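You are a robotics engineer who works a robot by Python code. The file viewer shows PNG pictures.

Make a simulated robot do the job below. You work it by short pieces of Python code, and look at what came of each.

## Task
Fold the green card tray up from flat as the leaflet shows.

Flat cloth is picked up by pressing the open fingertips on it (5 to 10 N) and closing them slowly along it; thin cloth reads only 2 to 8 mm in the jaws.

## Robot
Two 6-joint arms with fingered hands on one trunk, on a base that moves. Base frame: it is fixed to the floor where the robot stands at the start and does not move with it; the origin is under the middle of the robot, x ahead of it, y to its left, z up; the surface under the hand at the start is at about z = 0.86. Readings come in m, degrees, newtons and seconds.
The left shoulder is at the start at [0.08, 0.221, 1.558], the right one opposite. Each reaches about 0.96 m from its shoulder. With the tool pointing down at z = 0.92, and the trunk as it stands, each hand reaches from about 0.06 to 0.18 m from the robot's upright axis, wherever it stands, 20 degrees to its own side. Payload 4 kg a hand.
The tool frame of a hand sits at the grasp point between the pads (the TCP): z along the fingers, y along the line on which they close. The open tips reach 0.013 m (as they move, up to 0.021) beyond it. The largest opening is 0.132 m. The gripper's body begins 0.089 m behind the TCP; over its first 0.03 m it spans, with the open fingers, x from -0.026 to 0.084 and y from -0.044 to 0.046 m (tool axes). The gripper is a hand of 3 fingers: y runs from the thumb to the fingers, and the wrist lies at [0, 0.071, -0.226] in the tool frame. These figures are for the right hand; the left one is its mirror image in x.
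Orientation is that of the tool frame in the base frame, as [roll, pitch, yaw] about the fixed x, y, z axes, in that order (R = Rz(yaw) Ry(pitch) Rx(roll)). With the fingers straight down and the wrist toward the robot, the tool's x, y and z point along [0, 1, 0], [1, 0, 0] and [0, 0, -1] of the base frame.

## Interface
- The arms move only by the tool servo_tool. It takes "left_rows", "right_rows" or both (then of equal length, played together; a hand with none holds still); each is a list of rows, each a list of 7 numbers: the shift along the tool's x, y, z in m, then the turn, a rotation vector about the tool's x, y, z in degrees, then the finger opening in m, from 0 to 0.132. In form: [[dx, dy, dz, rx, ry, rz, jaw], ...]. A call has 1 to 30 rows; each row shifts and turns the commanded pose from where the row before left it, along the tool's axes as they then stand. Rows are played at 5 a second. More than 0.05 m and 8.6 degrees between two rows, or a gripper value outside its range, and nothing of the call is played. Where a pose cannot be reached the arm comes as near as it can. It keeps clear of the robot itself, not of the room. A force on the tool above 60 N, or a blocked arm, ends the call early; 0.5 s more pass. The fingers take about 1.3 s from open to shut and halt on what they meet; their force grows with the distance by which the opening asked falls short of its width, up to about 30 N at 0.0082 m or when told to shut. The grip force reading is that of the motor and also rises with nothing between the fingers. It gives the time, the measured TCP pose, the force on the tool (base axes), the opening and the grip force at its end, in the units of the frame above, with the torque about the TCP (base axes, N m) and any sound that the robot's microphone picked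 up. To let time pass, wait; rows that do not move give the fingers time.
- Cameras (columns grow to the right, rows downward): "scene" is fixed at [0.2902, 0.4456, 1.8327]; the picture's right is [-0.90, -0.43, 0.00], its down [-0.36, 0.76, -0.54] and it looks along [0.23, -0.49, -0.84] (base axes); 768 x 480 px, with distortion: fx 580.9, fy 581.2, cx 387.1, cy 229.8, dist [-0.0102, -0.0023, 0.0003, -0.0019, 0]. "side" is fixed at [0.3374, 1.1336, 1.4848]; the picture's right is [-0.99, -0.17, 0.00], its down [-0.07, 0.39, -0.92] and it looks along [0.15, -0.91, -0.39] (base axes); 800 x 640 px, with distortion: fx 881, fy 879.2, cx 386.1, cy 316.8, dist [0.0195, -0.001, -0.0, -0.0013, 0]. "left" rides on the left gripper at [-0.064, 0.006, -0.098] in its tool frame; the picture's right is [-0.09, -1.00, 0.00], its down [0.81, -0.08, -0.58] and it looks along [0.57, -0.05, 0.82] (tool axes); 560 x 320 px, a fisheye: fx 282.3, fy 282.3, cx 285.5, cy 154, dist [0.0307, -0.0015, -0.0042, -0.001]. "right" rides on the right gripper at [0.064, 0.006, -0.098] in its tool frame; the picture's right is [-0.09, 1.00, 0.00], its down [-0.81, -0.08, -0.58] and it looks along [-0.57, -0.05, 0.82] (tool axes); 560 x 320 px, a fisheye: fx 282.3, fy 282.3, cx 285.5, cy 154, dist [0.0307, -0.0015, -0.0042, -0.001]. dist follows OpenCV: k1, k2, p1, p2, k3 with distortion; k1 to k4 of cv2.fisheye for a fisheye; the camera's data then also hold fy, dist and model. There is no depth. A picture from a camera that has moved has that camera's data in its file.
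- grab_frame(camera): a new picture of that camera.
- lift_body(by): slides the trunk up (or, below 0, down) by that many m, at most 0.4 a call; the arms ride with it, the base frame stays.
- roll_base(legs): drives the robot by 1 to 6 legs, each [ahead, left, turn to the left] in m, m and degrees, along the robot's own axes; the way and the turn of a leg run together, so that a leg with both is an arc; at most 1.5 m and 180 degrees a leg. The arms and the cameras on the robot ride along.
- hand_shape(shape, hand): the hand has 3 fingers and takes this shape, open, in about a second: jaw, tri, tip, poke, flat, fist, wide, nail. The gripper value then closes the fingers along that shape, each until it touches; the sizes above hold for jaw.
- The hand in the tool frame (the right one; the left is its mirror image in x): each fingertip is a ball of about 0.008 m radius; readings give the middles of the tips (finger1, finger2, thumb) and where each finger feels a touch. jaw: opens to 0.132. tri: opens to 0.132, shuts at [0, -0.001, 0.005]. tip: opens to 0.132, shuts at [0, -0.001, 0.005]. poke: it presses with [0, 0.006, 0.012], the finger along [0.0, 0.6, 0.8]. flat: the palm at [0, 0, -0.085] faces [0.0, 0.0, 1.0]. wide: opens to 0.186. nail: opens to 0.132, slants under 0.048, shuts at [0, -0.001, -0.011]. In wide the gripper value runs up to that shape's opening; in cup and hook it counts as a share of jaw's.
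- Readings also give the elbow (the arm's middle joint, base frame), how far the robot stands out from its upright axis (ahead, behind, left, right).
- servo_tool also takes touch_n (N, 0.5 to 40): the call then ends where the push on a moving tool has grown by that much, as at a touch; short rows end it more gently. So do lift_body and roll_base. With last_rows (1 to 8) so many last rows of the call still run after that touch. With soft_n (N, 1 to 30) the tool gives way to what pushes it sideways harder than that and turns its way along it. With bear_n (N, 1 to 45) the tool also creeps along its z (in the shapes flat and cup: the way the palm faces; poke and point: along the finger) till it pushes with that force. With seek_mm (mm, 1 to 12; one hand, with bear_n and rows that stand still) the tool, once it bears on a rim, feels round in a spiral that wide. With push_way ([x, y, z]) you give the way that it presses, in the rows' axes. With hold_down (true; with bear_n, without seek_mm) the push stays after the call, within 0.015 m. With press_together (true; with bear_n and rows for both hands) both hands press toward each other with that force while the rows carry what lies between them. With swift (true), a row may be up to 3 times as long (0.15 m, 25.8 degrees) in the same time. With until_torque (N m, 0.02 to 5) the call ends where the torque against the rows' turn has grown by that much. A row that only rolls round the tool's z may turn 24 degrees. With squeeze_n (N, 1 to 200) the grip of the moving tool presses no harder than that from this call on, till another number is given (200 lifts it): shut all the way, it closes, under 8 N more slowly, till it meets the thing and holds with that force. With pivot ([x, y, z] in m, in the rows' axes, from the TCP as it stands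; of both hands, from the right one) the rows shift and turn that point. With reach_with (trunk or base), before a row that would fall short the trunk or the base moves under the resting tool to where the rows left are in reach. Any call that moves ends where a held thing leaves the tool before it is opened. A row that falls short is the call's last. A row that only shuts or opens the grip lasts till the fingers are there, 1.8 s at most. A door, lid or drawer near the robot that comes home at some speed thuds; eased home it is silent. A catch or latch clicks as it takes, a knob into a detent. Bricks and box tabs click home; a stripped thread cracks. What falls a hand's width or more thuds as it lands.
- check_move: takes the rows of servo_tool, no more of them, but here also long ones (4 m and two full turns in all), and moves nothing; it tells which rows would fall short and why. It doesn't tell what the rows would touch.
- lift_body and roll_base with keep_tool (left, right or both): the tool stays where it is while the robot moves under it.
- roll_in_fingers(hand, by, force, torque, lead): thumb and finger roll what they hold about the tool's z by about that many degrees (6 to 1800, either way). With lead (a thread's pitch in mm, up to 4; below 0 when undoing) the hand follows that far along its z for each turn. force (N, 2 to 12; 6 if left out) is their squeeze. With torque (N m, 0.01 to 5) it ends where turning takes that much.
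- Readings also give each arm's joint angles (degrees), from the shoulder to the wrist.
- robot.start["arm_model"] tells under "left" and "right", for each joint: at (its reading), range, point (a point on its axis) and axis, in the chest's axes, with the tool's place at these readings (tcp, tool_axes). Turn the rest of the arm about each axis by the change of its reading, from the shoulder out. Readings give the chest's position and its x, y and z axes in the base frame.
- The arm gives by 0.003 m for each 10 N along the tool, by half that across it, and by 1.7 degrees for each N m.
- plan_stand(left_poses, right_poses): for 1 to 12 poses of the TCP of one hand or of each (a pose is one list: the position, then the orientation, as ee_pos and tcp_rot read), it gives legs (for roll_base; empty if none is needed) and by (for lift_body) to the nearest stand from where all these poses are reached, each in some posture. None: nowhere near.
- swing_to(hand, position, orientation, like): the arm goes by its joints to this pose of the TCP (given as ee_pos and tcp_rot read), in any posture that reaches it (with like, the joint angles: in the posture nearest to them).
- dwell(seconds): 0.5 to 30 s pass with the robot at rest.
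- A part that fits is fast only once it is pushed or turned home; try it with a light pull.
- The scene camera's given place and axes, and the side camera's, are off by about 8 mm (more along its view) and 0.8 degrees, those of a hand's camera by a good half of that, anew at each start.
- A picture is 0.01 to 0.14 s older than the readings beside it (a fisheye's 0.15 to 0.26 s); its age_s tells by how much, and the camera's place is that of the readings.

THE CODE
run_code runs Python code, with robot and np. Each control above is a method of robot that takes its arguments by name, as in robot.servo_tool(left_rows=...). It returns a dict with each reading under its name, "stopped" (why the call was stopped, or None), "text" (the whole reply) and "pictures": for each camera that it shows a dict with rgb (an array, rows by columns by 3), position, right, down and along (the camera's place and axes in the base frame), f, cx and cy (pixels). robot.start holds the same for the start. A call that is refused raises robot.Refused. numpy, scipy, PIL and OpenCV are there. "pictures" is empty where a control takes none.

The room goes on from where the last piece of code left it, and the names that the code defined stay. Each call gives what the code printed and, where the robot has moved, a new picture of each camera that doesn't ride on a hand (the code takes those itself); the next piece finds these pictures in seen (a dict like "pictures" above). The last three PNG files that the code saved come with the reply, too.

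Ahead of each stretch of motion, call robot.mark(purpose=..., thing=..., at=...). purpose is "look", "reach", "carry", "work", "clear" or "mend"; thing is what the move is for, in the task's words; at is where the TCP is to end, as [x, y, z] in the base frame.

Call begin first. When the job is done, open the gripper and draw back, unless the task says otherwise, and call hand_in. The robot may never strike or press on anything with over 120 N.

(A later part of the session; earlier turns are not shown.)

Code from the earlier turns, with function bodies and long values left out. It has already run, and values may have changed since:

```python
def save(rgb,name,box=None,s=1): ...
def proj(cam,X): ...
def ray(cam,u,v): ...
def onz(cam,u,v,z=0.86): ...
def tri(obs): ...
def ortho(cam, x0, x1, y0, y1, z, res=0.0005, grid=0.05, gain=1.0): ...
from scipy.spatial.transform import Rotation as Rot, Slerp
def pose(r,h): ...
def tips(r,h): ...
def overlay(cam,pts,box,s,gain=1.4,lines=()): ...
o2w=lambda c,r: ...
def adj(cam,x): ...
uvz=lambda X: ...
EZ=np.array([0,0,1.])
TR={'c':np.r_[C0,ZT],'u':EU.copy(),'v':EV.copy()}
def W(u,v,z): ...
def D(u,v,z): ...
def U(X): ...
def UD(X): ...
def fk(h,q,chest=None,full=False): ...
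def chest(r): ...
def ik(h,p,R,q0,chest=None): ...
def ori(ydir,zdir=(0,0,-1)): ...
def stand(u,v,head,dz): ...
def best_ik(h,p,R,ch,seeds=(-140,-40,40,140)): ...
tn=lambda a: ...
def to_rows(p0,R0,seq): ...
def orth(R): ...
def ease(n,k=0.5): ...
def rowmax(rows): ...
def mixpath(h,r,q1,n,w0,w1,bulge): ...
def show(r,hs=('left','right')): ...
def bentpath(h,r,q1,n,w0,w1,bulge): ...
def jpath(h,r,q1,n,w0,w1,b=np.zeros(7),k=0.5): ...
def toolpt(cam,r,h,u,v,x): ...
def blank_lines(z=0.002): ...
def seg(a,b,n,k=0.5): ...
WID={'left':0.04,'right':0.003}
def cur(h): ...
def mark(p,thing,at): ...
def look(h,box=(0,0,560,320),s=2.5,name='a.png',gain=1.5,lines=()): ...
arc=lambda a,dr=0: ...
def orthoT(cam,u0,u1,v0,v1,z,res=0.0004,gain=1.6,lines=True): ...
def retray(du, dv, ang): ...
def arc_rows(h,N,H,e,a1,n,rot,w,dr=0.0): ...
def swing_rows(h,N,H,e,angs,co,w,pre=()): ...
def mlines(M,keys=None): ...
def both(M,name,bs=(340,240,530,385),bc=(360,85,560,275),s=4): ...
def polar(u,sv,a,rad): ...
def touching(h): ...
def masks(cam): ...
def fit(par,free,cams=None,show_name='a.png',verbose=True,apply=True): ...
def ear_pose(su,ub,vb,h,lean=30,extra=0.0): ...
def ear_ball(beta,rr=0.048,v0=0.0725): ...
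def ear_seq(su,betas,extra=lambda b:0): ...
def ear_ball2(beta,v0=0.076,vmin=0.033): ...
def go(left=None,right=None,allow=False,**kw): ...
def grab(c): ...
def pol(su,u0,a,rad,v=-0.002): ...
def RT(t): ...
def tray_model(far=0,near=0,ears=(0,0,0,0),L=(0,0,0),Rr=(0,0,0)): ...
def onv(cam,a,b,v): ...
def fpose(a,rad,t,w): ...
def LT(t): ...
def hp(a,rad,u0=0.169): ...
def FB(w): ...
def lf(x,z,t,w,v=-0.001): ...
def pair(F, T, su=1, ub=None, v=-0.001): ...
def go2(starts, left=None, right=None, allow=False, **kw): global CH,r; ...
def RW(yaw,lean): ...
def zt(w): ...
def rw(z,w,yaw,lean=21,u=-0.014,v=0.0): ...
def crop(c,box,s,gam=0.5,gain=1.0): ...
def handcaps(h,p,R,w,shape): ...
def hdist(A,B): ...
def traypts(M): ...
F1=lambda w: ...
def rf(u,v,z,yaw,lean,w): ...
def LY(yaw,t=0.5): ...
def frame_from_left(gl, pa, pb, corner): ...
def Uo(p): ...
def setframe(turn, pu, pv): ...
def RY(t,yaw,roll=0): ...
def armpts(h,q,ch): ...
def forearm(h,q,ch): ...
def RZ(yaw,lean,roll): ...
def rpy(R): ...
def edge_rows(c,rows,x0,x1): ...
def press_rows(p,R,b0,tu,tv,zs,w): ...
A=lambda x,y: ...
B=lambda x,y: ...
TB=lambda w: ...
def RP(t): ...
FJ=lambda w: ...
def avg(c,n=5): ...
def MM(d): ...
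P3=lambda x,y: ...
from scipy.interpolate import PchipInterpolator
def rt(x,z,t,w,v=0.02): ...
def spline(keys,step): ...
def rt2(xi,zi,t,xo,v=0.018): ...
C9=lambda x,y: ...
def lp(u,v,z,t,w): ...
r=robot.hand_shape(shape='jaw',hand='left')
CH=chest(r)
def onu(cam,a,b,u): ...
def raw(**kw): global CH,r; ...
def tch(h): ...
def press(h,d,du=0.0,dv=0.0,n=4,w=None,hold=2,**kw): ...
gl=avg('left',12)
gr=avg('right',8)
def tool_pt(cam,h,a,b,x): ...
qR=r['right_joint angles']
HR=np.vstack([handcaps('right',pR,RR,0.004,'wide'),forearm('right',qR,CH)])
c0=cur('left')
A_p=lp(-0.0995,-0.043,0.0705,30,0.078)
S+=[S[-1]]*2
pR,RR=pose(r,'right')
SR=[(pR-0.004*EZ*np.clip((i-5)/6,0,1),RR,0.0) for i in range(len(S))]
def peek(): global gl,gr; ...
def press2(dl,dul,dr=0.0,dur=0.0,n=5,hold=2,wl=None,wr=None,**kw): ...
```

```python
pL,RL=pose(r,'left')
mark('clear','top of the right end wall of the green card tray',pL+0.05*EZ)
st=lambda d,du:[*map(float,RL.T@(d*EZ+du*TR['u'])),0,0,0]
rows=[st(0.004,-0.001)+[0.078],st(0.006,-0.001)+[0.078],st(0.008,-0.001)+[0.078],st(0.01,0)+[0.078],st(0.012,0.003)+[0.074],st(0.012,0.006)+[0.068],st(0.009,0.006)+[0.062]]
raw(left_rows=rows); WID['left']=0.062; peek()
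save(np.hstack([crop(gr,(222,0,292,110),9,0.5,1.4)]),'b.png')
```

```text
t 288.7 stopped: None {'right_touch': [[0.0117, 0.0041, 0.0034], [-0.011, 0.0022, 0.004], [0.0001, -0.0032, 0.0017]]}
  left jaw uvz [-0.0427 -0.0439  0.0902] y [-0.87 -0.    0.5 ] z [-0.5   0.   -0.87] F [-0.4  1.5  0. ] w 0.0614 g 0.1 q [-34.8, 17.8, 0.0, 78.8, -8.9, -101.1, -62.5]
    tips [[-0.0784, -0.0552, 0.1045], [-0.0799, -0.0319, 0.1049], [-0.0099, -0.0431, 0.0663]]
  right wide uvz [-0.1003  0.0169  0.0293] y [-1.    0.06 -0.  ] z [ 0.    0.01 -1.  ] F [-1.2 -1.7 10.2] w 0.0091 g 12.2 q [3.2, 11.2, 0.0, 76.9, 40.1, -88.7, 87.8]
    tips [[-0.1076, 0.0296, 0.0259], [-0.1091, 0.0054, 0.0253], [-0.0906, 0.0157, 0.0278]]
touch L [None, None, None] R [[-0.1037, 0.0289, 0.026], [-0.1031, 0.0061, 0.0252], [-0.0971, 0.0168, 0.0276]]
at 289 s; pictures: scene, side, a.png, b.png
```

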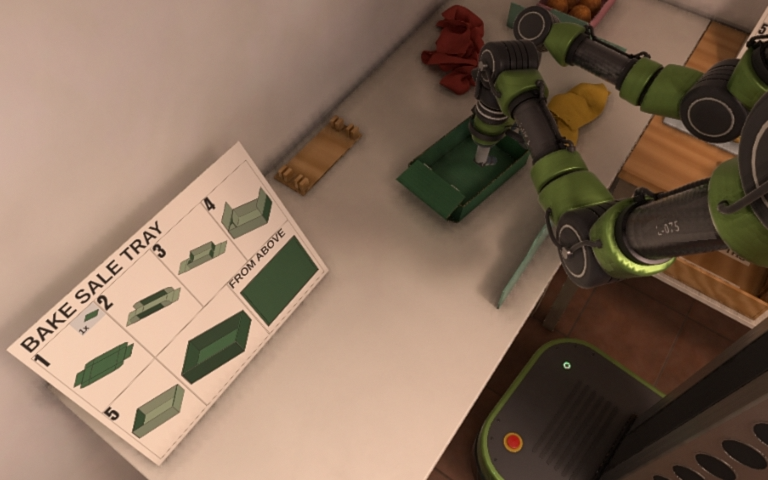

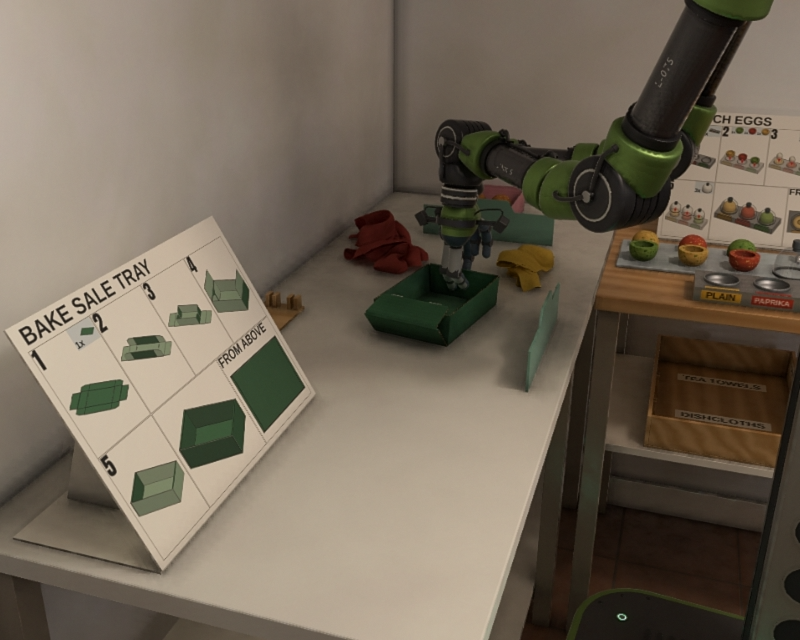

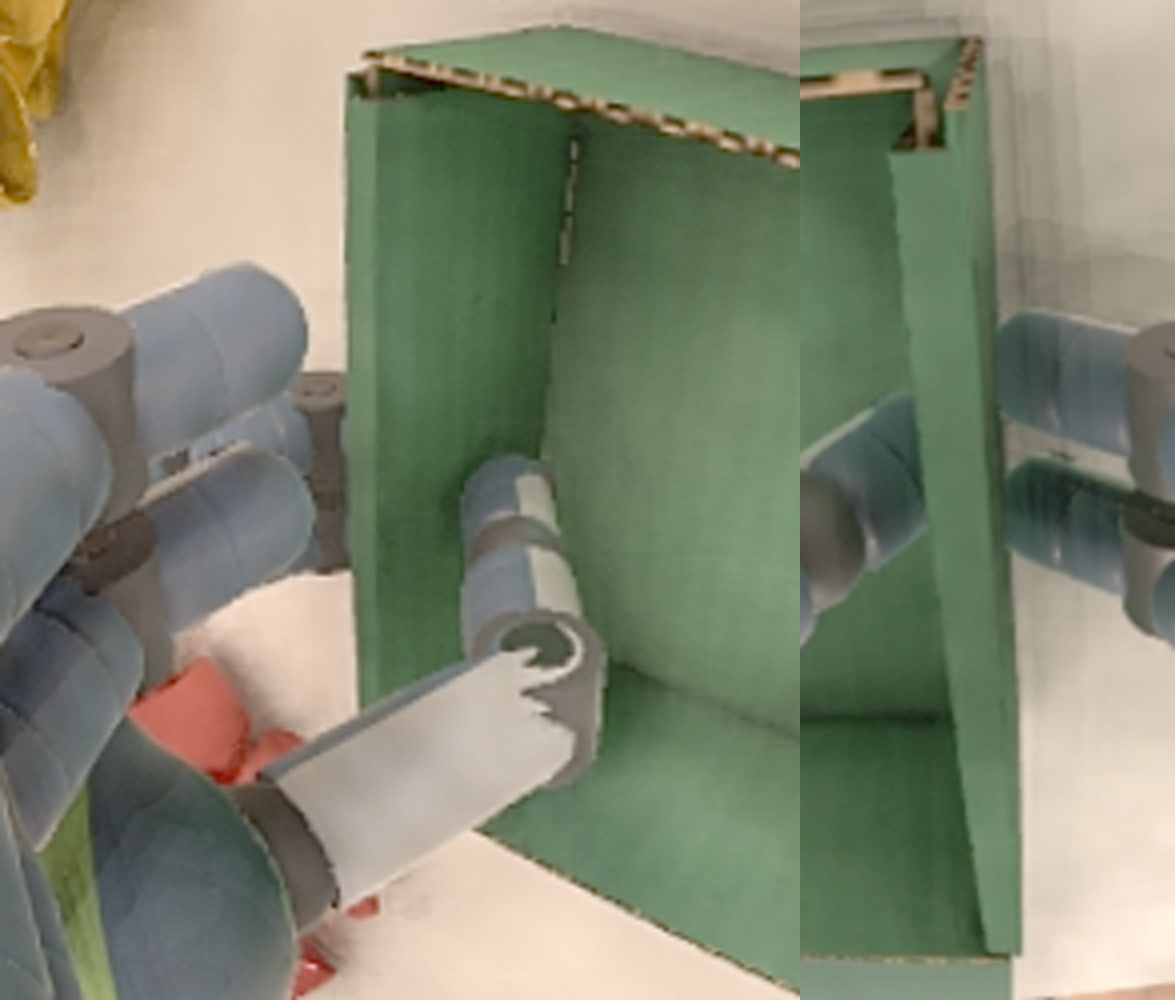

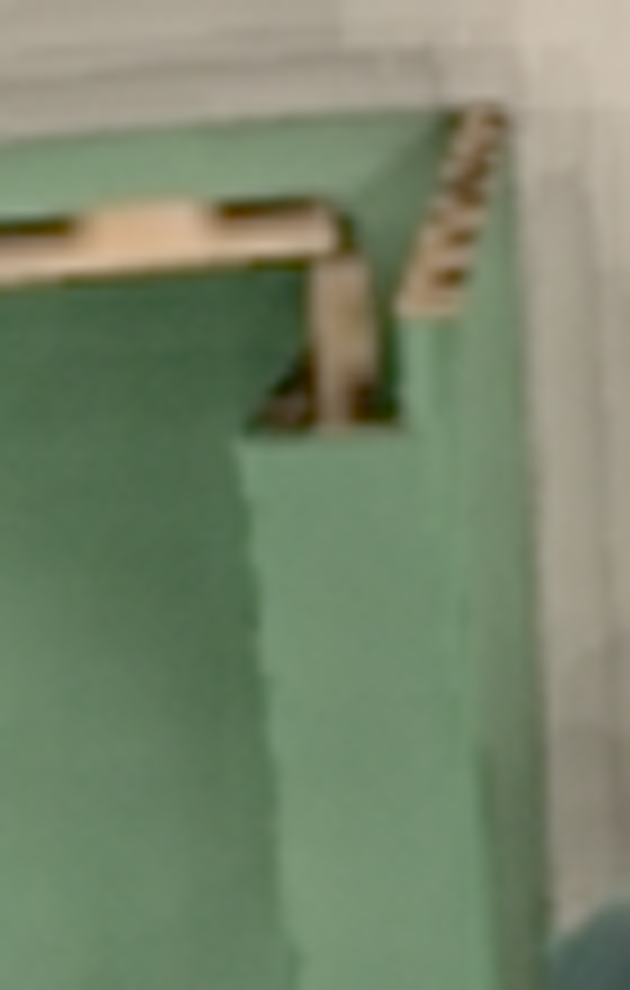

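```python
def LP(t): return ori((1,0,0),(-tn(t),0,-1))
UBL=0.1095
def lt(x,z,t,w,v=0.014): return (W(UBL+x,v,z)-LP(t)@TB(w),LP(t),w)
def lt2(xi,zi,t,xo,v=0.014): return lt(xi,zi,t,(xo-xi)/np.cos(np.radians(t))-0.0165,v)
for a in [(-0.02,0.095,20,0.05),(-0.0275,0.0675,18,0.0145),(-0.0125,0.027,0,0.007)]:
    P=lt2(*a); print(a,best_ik('left',*P[:2],CH))
for yd in((0,1,0),(0,-1,0)): print(yd,best_ik('left',W(0.04,0,0.12),ori(yd),CH))
def rp(u,v,z,t,w): return (W(u,v,z)-RP(t)@FJ(w),RP(t),w)
print('press',best_ik('right',*rp(0.1055,-0.043,0.065,30,0.078)[:2],CH))
for yd in((0,1,0),(0,-1,0)): print(yd,best_ik('right',W(-0.04,0,0.12),ori(yd),CH))
sd=avg('side',5); sc=avg('scene',5)
save(np.hstack([crop(sd,(355,260,485,355),7,0.55,1.4),crop(sc,(388,140,498,235),7,0.55,1.4)]),'a.png')
```

```text
(-0.02, 0.095, 20, 0.05) (array([ -3.4183,  18.0764,   0.    ,  70.5917,  59.9243, -91.4894,  87.6854]), np.float64(0.0))
(-0.0275, 0.0675, 18, 0.0145) (array([ -6.7038,  18.4821,   0.    ,  67.1973,  58.0974, -87.0414,  86.8392]), np.float64(0.0))
(-0.0125, 0.027, 0, 0.007) (array([-14.0748,  19.4273,   0.    ,  65.7269,  40.0836, -81.0743,  93.2222]), np.float64(0.0))
(0, 1, 0) (array([ -26.8454,   21.6442,    0.    ,   76.5262,   18.1348, -115.    ,   31.6462]), np.float64(0.379))
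(0, -1, 0) (array([ -32.9616,   12.2835,    0.    ,   90.5753,  -18.4952,  -67.2826, -151.2295]), np.float64(0.0))
press (array([-21.363 ,   9.0376,   0.    ,  83.2894,  -8.8991, -96.9121, -63.4949]), np.float64(0.0))
(0, 1, 0) (array([ -11.0664,    7.0691,    0.    ,   96.2826,   14.7043, -115.    ,   26.0226]), np.float64(0.473))
(0, -1, 0) (array([ -16.6162,    2.3702,    0.    ,  102.9567,  -15.3017,  -68.329 , -156.6128]), np.float64(0.0))
at 289 s; pictures: a.png
```

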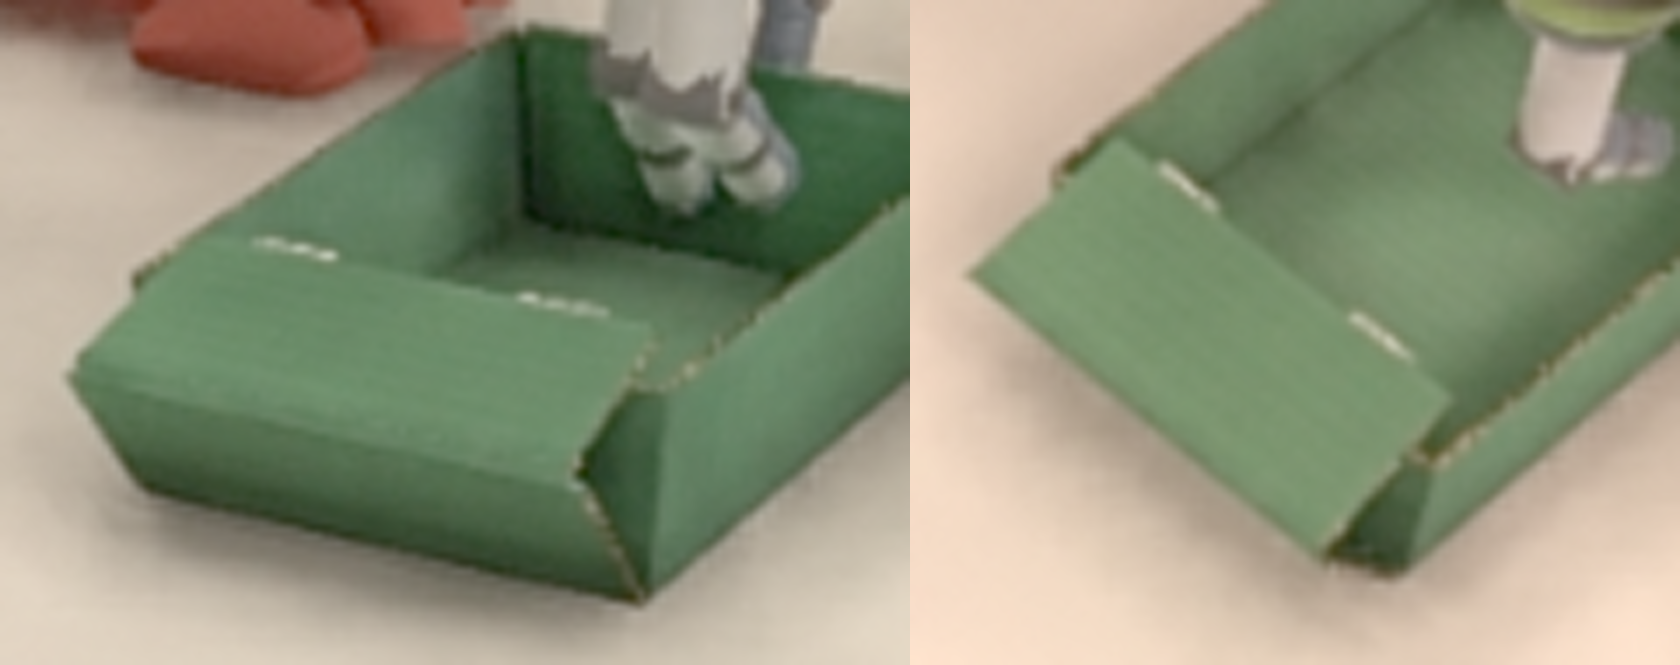

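```python
S7=lambda x,y:(sd,355+x/7-0.5,260+y/7-0.5); C7=lambda x,y:(sc,388+(x-910)/7-0.5,140+y/7-0.5)
for nm,a,b in (('edge near',(650,328),(1450,398)),('edge far',(205,238),(1118,140)),('top near',(578,478),(1325,563)),('top far',(68,375),(968,275)),('base near',(643,603),(1398,575)),('wall near top',(665,390),(1428,462)),('wall far top',(137,278),(1055,180))):
    X,e=tri([S7(*a),C7(*b)]); print(nm,U(X).round(4),e)
def swing(h,tgt,N,k1,k2,k=0.35):
    c=cur(h); q0=np.array(r[h+'_joint angles']); q1,e=best_ik(h,*tgt[:2],CH)
    Ra=fk(h,q0,CH)[1]; E0=Rot.from_matrix(c[1]@Ra.T).as_rotvec(); out=[]
    for t in ease(N,k):
        R=Rot.from_rotvec(E0*(1-t)).as_matrix()@fk(h,q0+(q1-q0)*t,CH)[1]
        p=(1-t)**3*c[0]+3*t*(1-t)**2*(c[0]+k1)+3*t*t*(1-t)*(tgt[0]+k2)+t**3*tgt[0]
        out.append((p,R,c[2]+(tgt[2]-c[2])*t))
    return out
hovL=lt2(-0.017,0.092,20,0.049)
S=swing('left',hovL,28,0.06*TR['u']+0.035*EZ,0.035*EZ-0.01*TR['u'],0.25)
print(rowmax(to_rows(*pose(r,'left'),S)))
M=tray_model(90,90,(87,87,90,90),(57,50,60),(90,90,90)); TP=traypts(M)
qR=r['right_joint angles']; pR,RR=pose(r,'right'); HR=np.vstack([handcaps('right',pR,RR,0.004,'wide'),forearm('right',qR,CH)])
q=np.array(r['left_joint angles'])
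for s in S:
    q,e=ik('left',s[0],s[1],q,CH); H=np.vstack([handcaps('left',*s,'jaw'),forearm('left',q,CH)])
    print(U(s[0]).round(3),q.round(0),round(e,3),hdist(H,HR)[0],hdist(H,TP)[0])
```

```text
edge near [ 0.0896 -0.0614  0.0649] [array([0.7, 0.2]), array([-0.6, -0.3])]
edge far [0.0884 0.063  0.0635] [array([-0.5, -0.1]), array([0.4, 0.2])]
top near [ 0.1445 -0.069   0.0491] [array([0.2, 0.1]), array([-0.2, -0.1])]
top far [0.1431 0.069  0.0455] [array([-0.,  0.]), array([0., 0.])]
base near [ 0.1064 -0.0678  0.0015] [array([-0.2, -0. ]), array([0.2, 0.1])]
wall near top [ 0.1042 -0.0702  0.0567] [array([-0.5, -0.1]), array([0.4, 0.2])]
wall far top [0.1089 0.0692 0.0585] [array([0.1, 0.1]), array([-0.1, -0. ])]
(np.float64(0.0091), np.float64(7.58))
[-0.038 -0.044  0.093] [ -34.   17.    0.   81.   -7. -102.  -59.] 0.0 0.009 0.0136
[-0.032 -0.043  0.096] [ -33.   15.    0.   83.   -5. -103.  -55.] 0.0 0.0091 0.0124
[-0.026 -0.043  0.099] [ -32.   14.    0.   85.   -3. -103.  -50.] 0.0 0.0096 0.0118
[-0.019 -0.042  0.101] [ -30.   13.    0.   87.   -1. -104.  -45.] 0.0 0.0113 0.0117
[-0.012 -0.04   0.104] [ -29.   11.    0.   88.    2. -104.  -40.] 0.0 0.0155 0.0121
[-0.005 -0.038  0.106] [ -28.   10.    0.   90.    4. -105.  -34.] 0.0 0.0225 0.0129
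[ 0.003 -0.036  0.108] [ -27.    9.    0.   91.    7. -105.  -29.] 0.0 0.0255 0.0141
[ 0.011 -0.034  0.11 ] [ -26.    8.    0.   92.    9. -105.  -23.] 0.0 0.0311 0.0157
[ 0.019 -0.031  0.111] [ -25.    7.    0.   93.   12. -105.  -17.] 0.0 0.0389 0.0175
[ 0.027 -0.028  0.112] [ -23.    7.    0.   94.   15. -105.  -10.] 0.0 0.0487 0.0196
[ 0.036 -0.025  0.113] [ -22.    6.    0.   95.   18. -105.   -4.] 0.0 0.0598 0.022
[ 0.044 -0.022  0.113] [ -21.    6.    0.   95.   20. -105.    3.] 0.0 0.0719 0.0247
[ 0.053 -0.018  0.114] [ -20.    6.    0.   95.   23. -104.    9.] 0.0 0.0847 0.0276
[ 0.061 -0.015  0.113] [ -19.    6.    0.   95.   26. -104.   16.] 0.0 0.0971 0.0266
[ 0.069 -0.011  0.113] [ -17.    7.    0.   94.   29. -104.   22.] 0.0 0.099 0.0246
[ 0.077 -0.008  0.112] [ -16.    7.    0.   93.   32. -103.   29.] 0.0 0.1009 0.0231
[ 0.084 -0.005  0.111] [ -15.    8.    0.   93.   35. -103.   35.] 0.0 0.1027 0.0219
[ 0.091 -0.002  0.109] [ -14.    8.    0.   91.   37. -102.   41.] 0.0 0.1046 0.021
[0.097 0.001 0.108] [ -13.    9.    0.   90.   40. -101.   47.] 0.0 0.1065 0.0203
[0.103 0.004 0.106] [ -11.   10.    0.   88.   42. -100.   53.] 0.0 0.1085 0.0197
[0.108 0.006 0.103] [-10.  11.   0.  86.  45. -99.  59.] 0.0 0.1106 0.0193
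[0.113 0.009 0.101] [ -9.  12.   0.  84.  47. -98.  64.] 0.0 0.1126 0.0189
[0.117 0.01  0.098] [ -8.  13.   0.  82.  50. -97.  69.] 0.0 0.1146 0.0184
[0.12  0.012 0.096] [ -7.  14.   0.  80.  52. -96.  73.] 0.0 0.1165 0.0179
[0.123 0.013 0.093] [ -6.  15.   0.  78.  54. -95.  77.] 0.0 0.1182 0.0172
[0.125 0.013 0.09 ] [ -5.  16.   0.  75.  56. -94.  81.] 0.0 0.1197 0.0164
[0.126 0.014 0.087] [ -4.  17.   0.  73.  58. -92.  84.] 0.0 0.1211 0.0155
[0.127 0.014 0.084] [ -3.  18.   0.  70.  60. -91.  87.] 0.0 0.1222 0.0145
at 289 s; pictures: none, as the robot has not moved
```

```python
mark('mend','left inner wall of the green card tray: reach to fold it again',hovL[0])
go(left=S); show(r)
gl=avg('left',5)
M=tray_model(90,90,(87,87,90,90),(54,52,60),(90,90,90))
save(overlay(gl,[],(0,0,560,320),3,1.8,mlines(M,['Lo','Ls','Li','far','near','floor'])),'b.png')
```

```text
>> right_touch: [[0.0123, 0.0035, 0.0025], [-0.0112, 0.0031, 0.0038], [-0.0005, -0.0028, 0.0017]]
t 294.8 stopped: None {'right_touch': [[0.0123, 0.0035, 0.0025], [-0.0112, 0.0031, 0.0038], [-0.0005, -0.0028, 0.0017]]}
  left jaw uvz [0.1293 0.0147 0.0836] y [ 0.94 -0.   -0.34] z [-0.34  0.01 -0.94] F [ 0.  -0.5  1.5] w 0.0535 g 0.2 q [-3.1, 17.6, 0.0, 70.8, 59.9, -91.2, 87.0]
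    tips [[0.1606, 0.027, 0.0668], [0.1604, 0.0035, 0.0669], [0.0935, 0.0147, 0.0907]]
  right wide uvz [-0.1002  0.0166  0.0291] y [-1.    0.06 -0.  ] z [ 0.    0.01 -1.  ] F [-1.5 -1.8  9.1] w 0.0091 g 12.0 q [3.3, 11.1, 0.0, 76.9, 40.1, -88.6, 87.8]
    tips [[-0.1076, 0.0293, 0.0257], [-0.109, 0.0051, 0.0251], [-0.0905, 0.0154, 0.0276]]
at 295 s; pictures: scene, side, b.png
```

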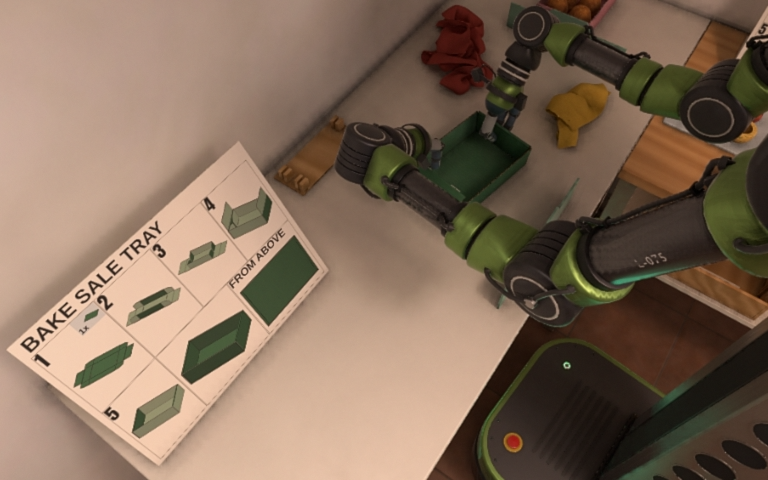

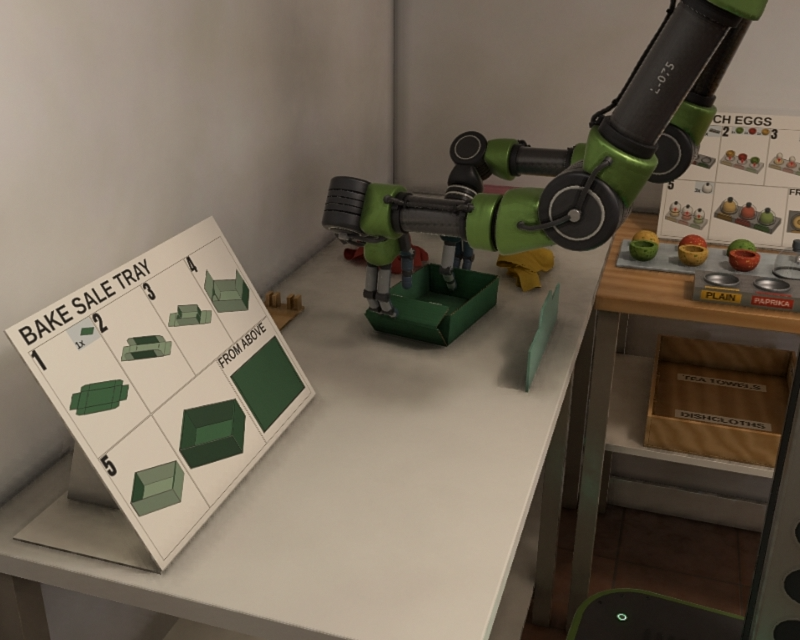

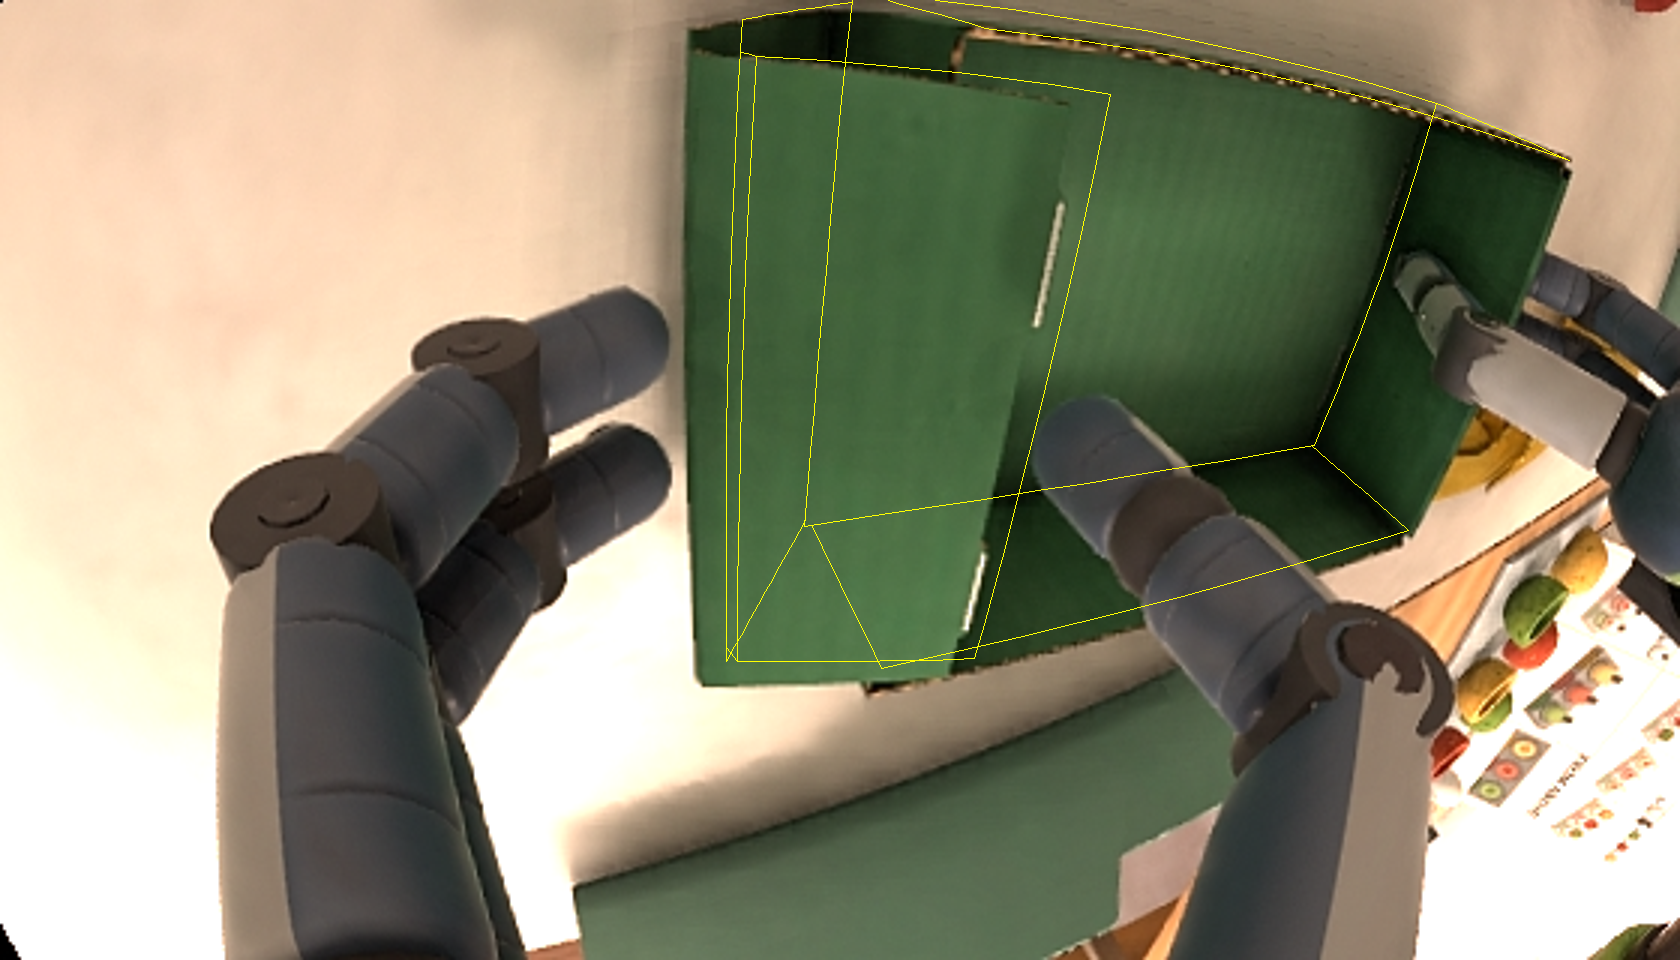

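```python
def spline2(keys,step):
    K=np.array(keys,float); zo=K[:,1]-(K[:,3]-K[:,0])*np.tan(np.radians(K[:,2]))
    d=np.maximum(np.linalg.norm(np.diff(K[:,:2],axis=0),axis=1),np.hypot(np.diff(K[:,3]),np.diff(zo)))
    s=np.r_[0,np.cumsum(d)]; n=int(np.ceil(s[-1]/step)); return PchipInterpolator(s,K)(np.linspace(0,s[-1],n+1)[1:])
T=U(tips(r,'left'))
keys=[(T[2,0]-UBL,T[2,2],20,T[:2,0].mean()-UBL),(-0.0175,0.080,23,0.0495),(-0.0195,0.0735,25,0.044),(-0.024,0.072,25.5,0.03),(-0.027,0.069,24.5,0.018),(-0.028,0.065,21,0.013),(-0.0285,0.058,17,0.0115),(-0.0282,0.048,13,0.0105),(-0.025,0.038,8,0.0098),(-0.0187,0.029,3,0.009)]
S=[lt2(*k) for k in spline2(keys,0.0047)]
print(len(S),rowmax(to_rows(*pose(r,'left'),S)),[round(float(s[2]),3) for s in S])
mark('work','left inner wall of the green card tray: over the ears and down',S[-1][0])
go(left=S,touch_n=8,squeeze_n=12,allow=True); show(r); print(tch('left'))
gl=avg('left',4); sd=grab('side')
save(crop(gl,(0,0,560,320),3,0.6,1.3),'b.png'); save(crop(sd,(350,245,510,355),7,0.55,1.4),'a.png')
```

```text
21 (np.float64(0.005), np.float64(3.09)) [0.055, 0.056, 0.056, 0.056, 0.054, 0.052, 0.049, 0.045, 0.042, 0.038, 0.034, 0.029, 0.026, 0.025, 0.024, 0.023, 0.022, 0.02, 0.018, 0.015, 0.011]
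  >> left_touch: [[-0.0117, 0.0053, 0.0042], [0.0112, 0.0053, 0.0039], [0.0007, 0.0002, -0.0002]]
  >> right_touch: [[0.0119, 0.0039, 0.004], [-0.0108, 0.0018, 0.0029], [-0.0005, -0.0042, 0.0017]]
  >> stopped in row 21 (left hand): the force on the tool changed by as much as was asked; the commanded pose now lies on the row's line, as far along as the tool got
t 299.5 stopped: stopped in row 21 (left hand): the force on the tool changed by as much as was asked; the commanded pose now lies on the row's line, as far along as the tool got {'left_touch': [[-0.0117, 0.0053, 0.0042], [0.0112, 0.0053, 0.0039], [0.0007, 0.0002, -0.0002]], 'right_touch': [[0.0119, 0.0039, 0.004], [-0.0108, 0.0018, 0.0029], [-0.0005, -0.0042, 0.0017]]}
  left jaw uvz [0.1034 0.0151 0.0414] y [ 0.99  0.   -0.13] z [-0.13 -0.   -0.99] F [4.8 0.2 0.1] w 0.0141 g 11.7 q [-11.1, 18.6, 0.0, 66.7, 47.9, -83.2, 90.1]
    tips [[0.115, 0.0272, 0.0361], [0.1151, 0.003, 0.0363], [0.0954, 0.0149, 0.0417]]
  right wide uvz [-0.1009  0.0174  0.0295] y [-1.    0.06  0.  ] z [ 0.    0.01 -1.  ] F [-3.  -0.4  2. ] w 0.0098 g 12.6 q [3.4, 11.1, 0.0, 77.1, 40.0, -88.9, 87.8]
    tips [[-0.1092, 0.0305, 0.026], [-0.1098, 0.0064, 0.0267], [-0.0911, 0.0163, 0.028]]
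[[0.1081, 0.0268, 0.0365], [0.1082, 0.0039, 0.0369], [0.1036, 0.0144, 0.0416]]
at 299 s; pictures: scene, side, b.png, a.png
```

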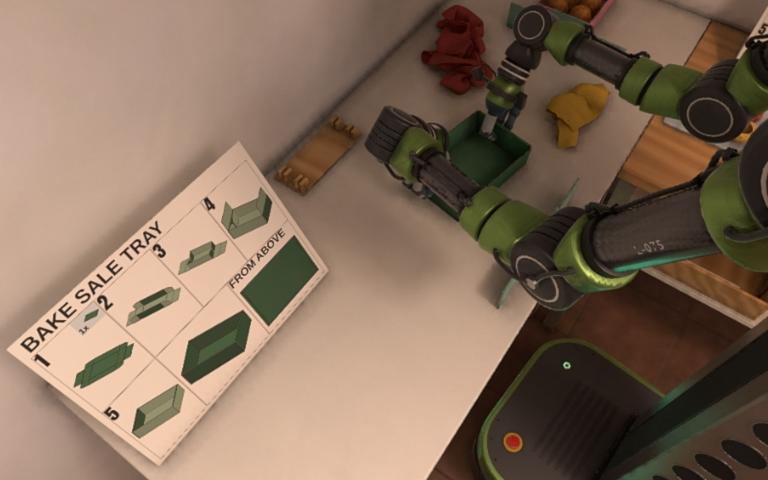

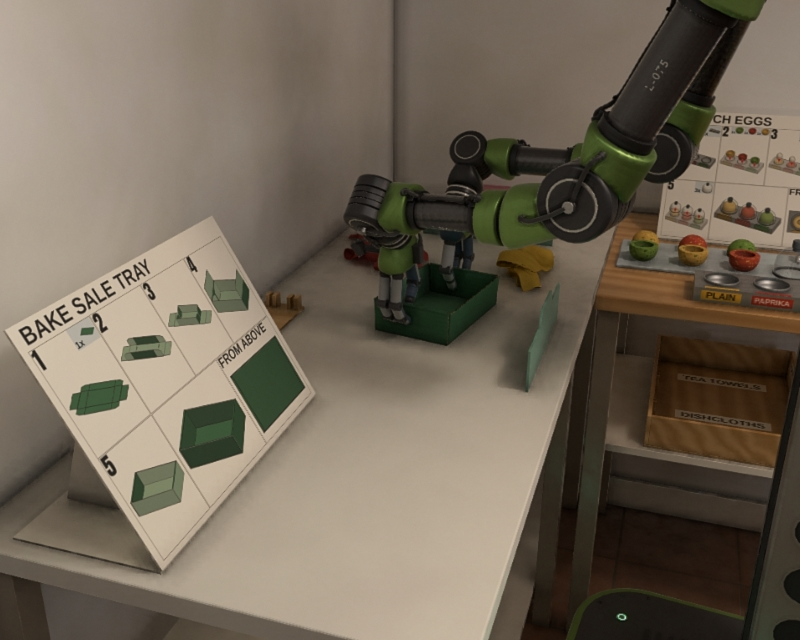

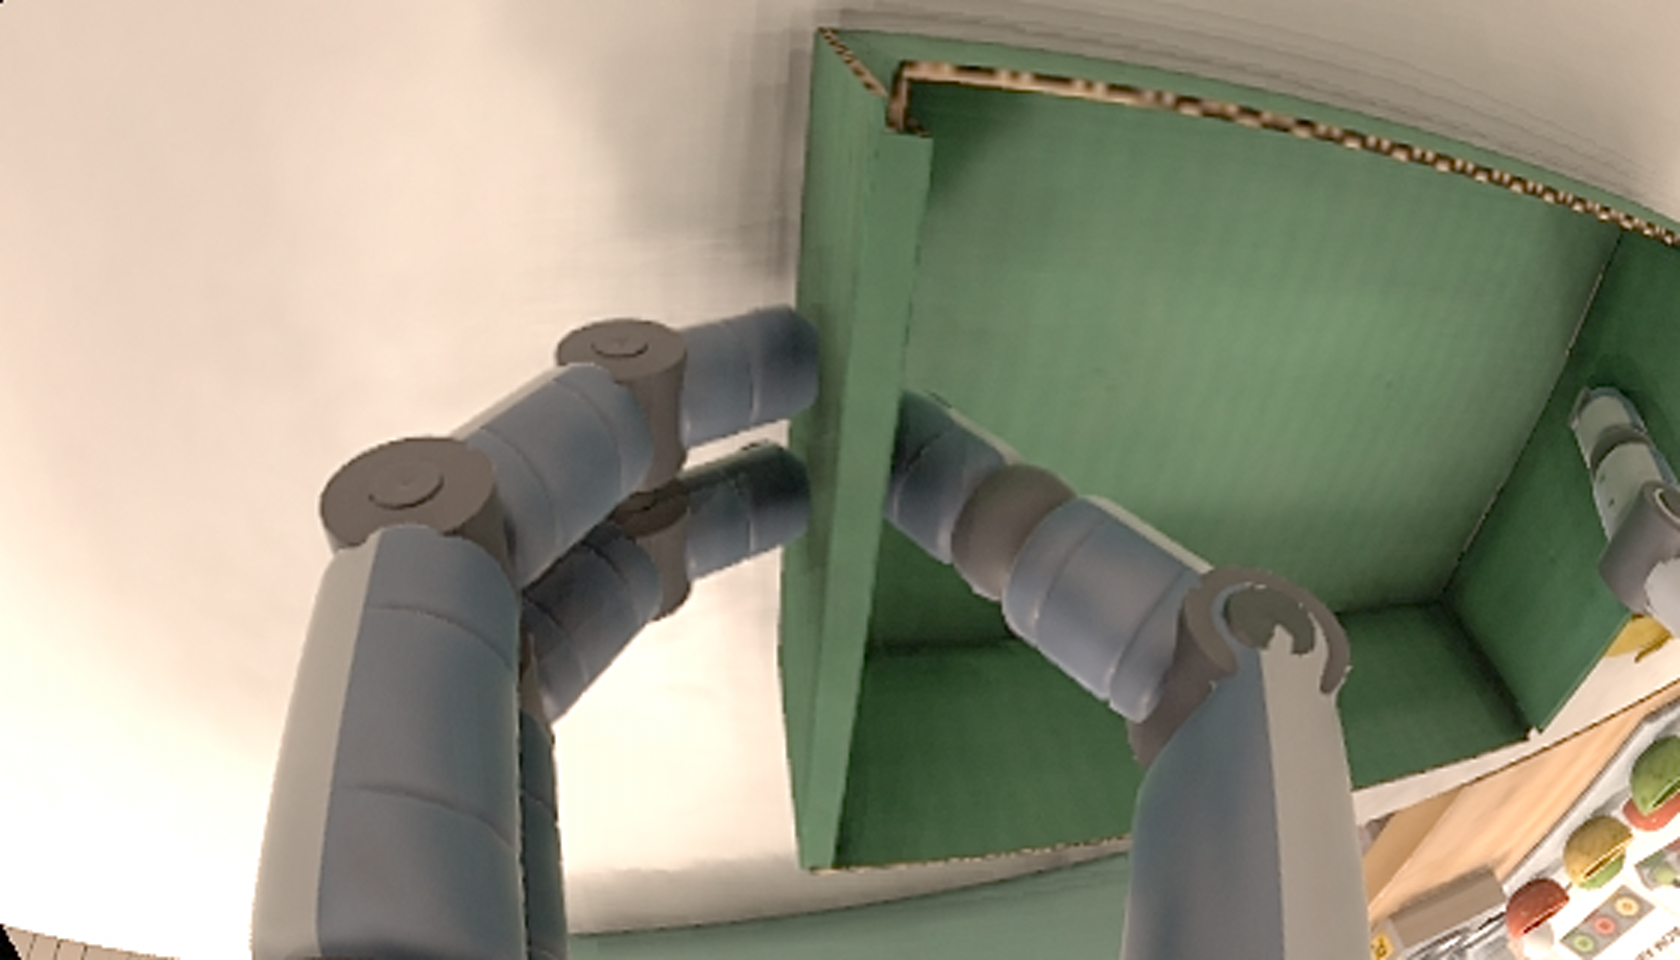

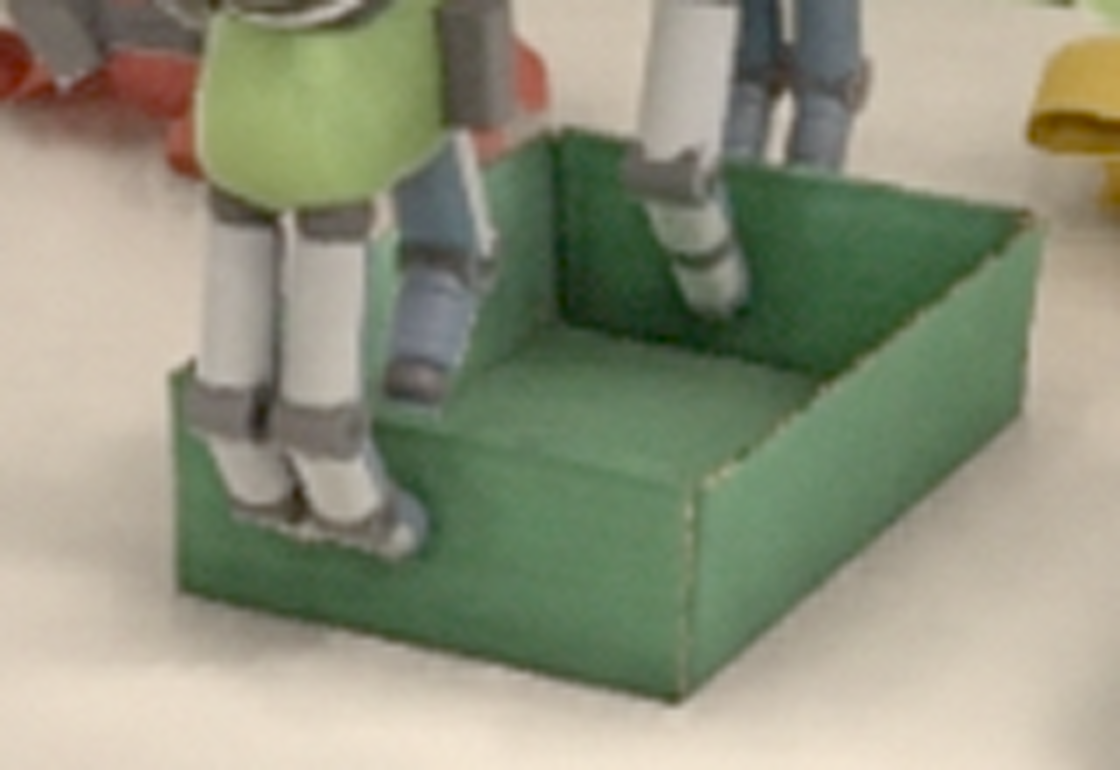

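```python
p,R=pose(r,'left')
tgt=(W(0.1062,0.015,0.030),LP(0.0),0.0)
S=seg((p,R,0.010),tgt,7)
mark('work','left inner wall of the green card tray: press out against the ears',tgt[0])
raw(left_rows=to_rows(p,R,S+[tgt]*2),squeeze_n=14); WID['left']=0.0; show(r); print(tch('left'))
gl=avg('left',6); gr=avg('right',8)
save(crop(gl,(200,0,400,320),3.3,0.6,1.3),'b.png'); save(crop(gr,(0,80,110,290),5,0.5,1.5),'c.png')
```

```text
>> left_mean force: [-2.44, 0.14, 11.74]
  >> right_mean force: [-0.12, -2.68, 2.29]
t 301.3 stopped: None {'left_touch': [[-0.0114, 0.0046, 0.0037], [0.0108, 0.0052, 0.0042], [0.0004, -0.0015, 0.0014]], 'right_touch': [[0.0121, 0.0038, 0.0042], [-0.0106, 0.0024, 0.0028], [0.0001, -0.0037, 0.0027]]}
  left jaw uvz [0.1047 0.017  0.0341] y [ 1.   -0.   -0.01] z [-0.01  0.   -1.  ] F [-1.3 -1.9  9.1] w 0.0115 g 13.9 q [-14.0, 19.1, 0.0, 66.6, 40.5, -81.3, 93.2]
    tips [[0.116, 0.029, 0.0299], [0.1156, 0.0054, 0.0311], [0.0967, 0.0168, 0.0334]]
  right wide uvz [-0.1007  0.0171  0.0295] y [-1.    0.06 -0.  ] z [ 0.    0.01 -1.  ] F [-1.4  0.1  3.1] w 0.0097 g 11.8 q [3.3, 11.3, 0.0, 76.8, 40.1, -88.8, 87.8]
    tips [[-0.109, 0.0301, 0.0259], [-0.1097, 0.006, 0.0267], [-0.0909, 0.0159, 0.028]]
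[[0.1093, 0.0284, 0.0304], [0.1099, 0.0062, 0.0298], [0.1032, 0.0166, 0.0327]]
at 301 s; pictures: scene, side, b.png, c.png
```

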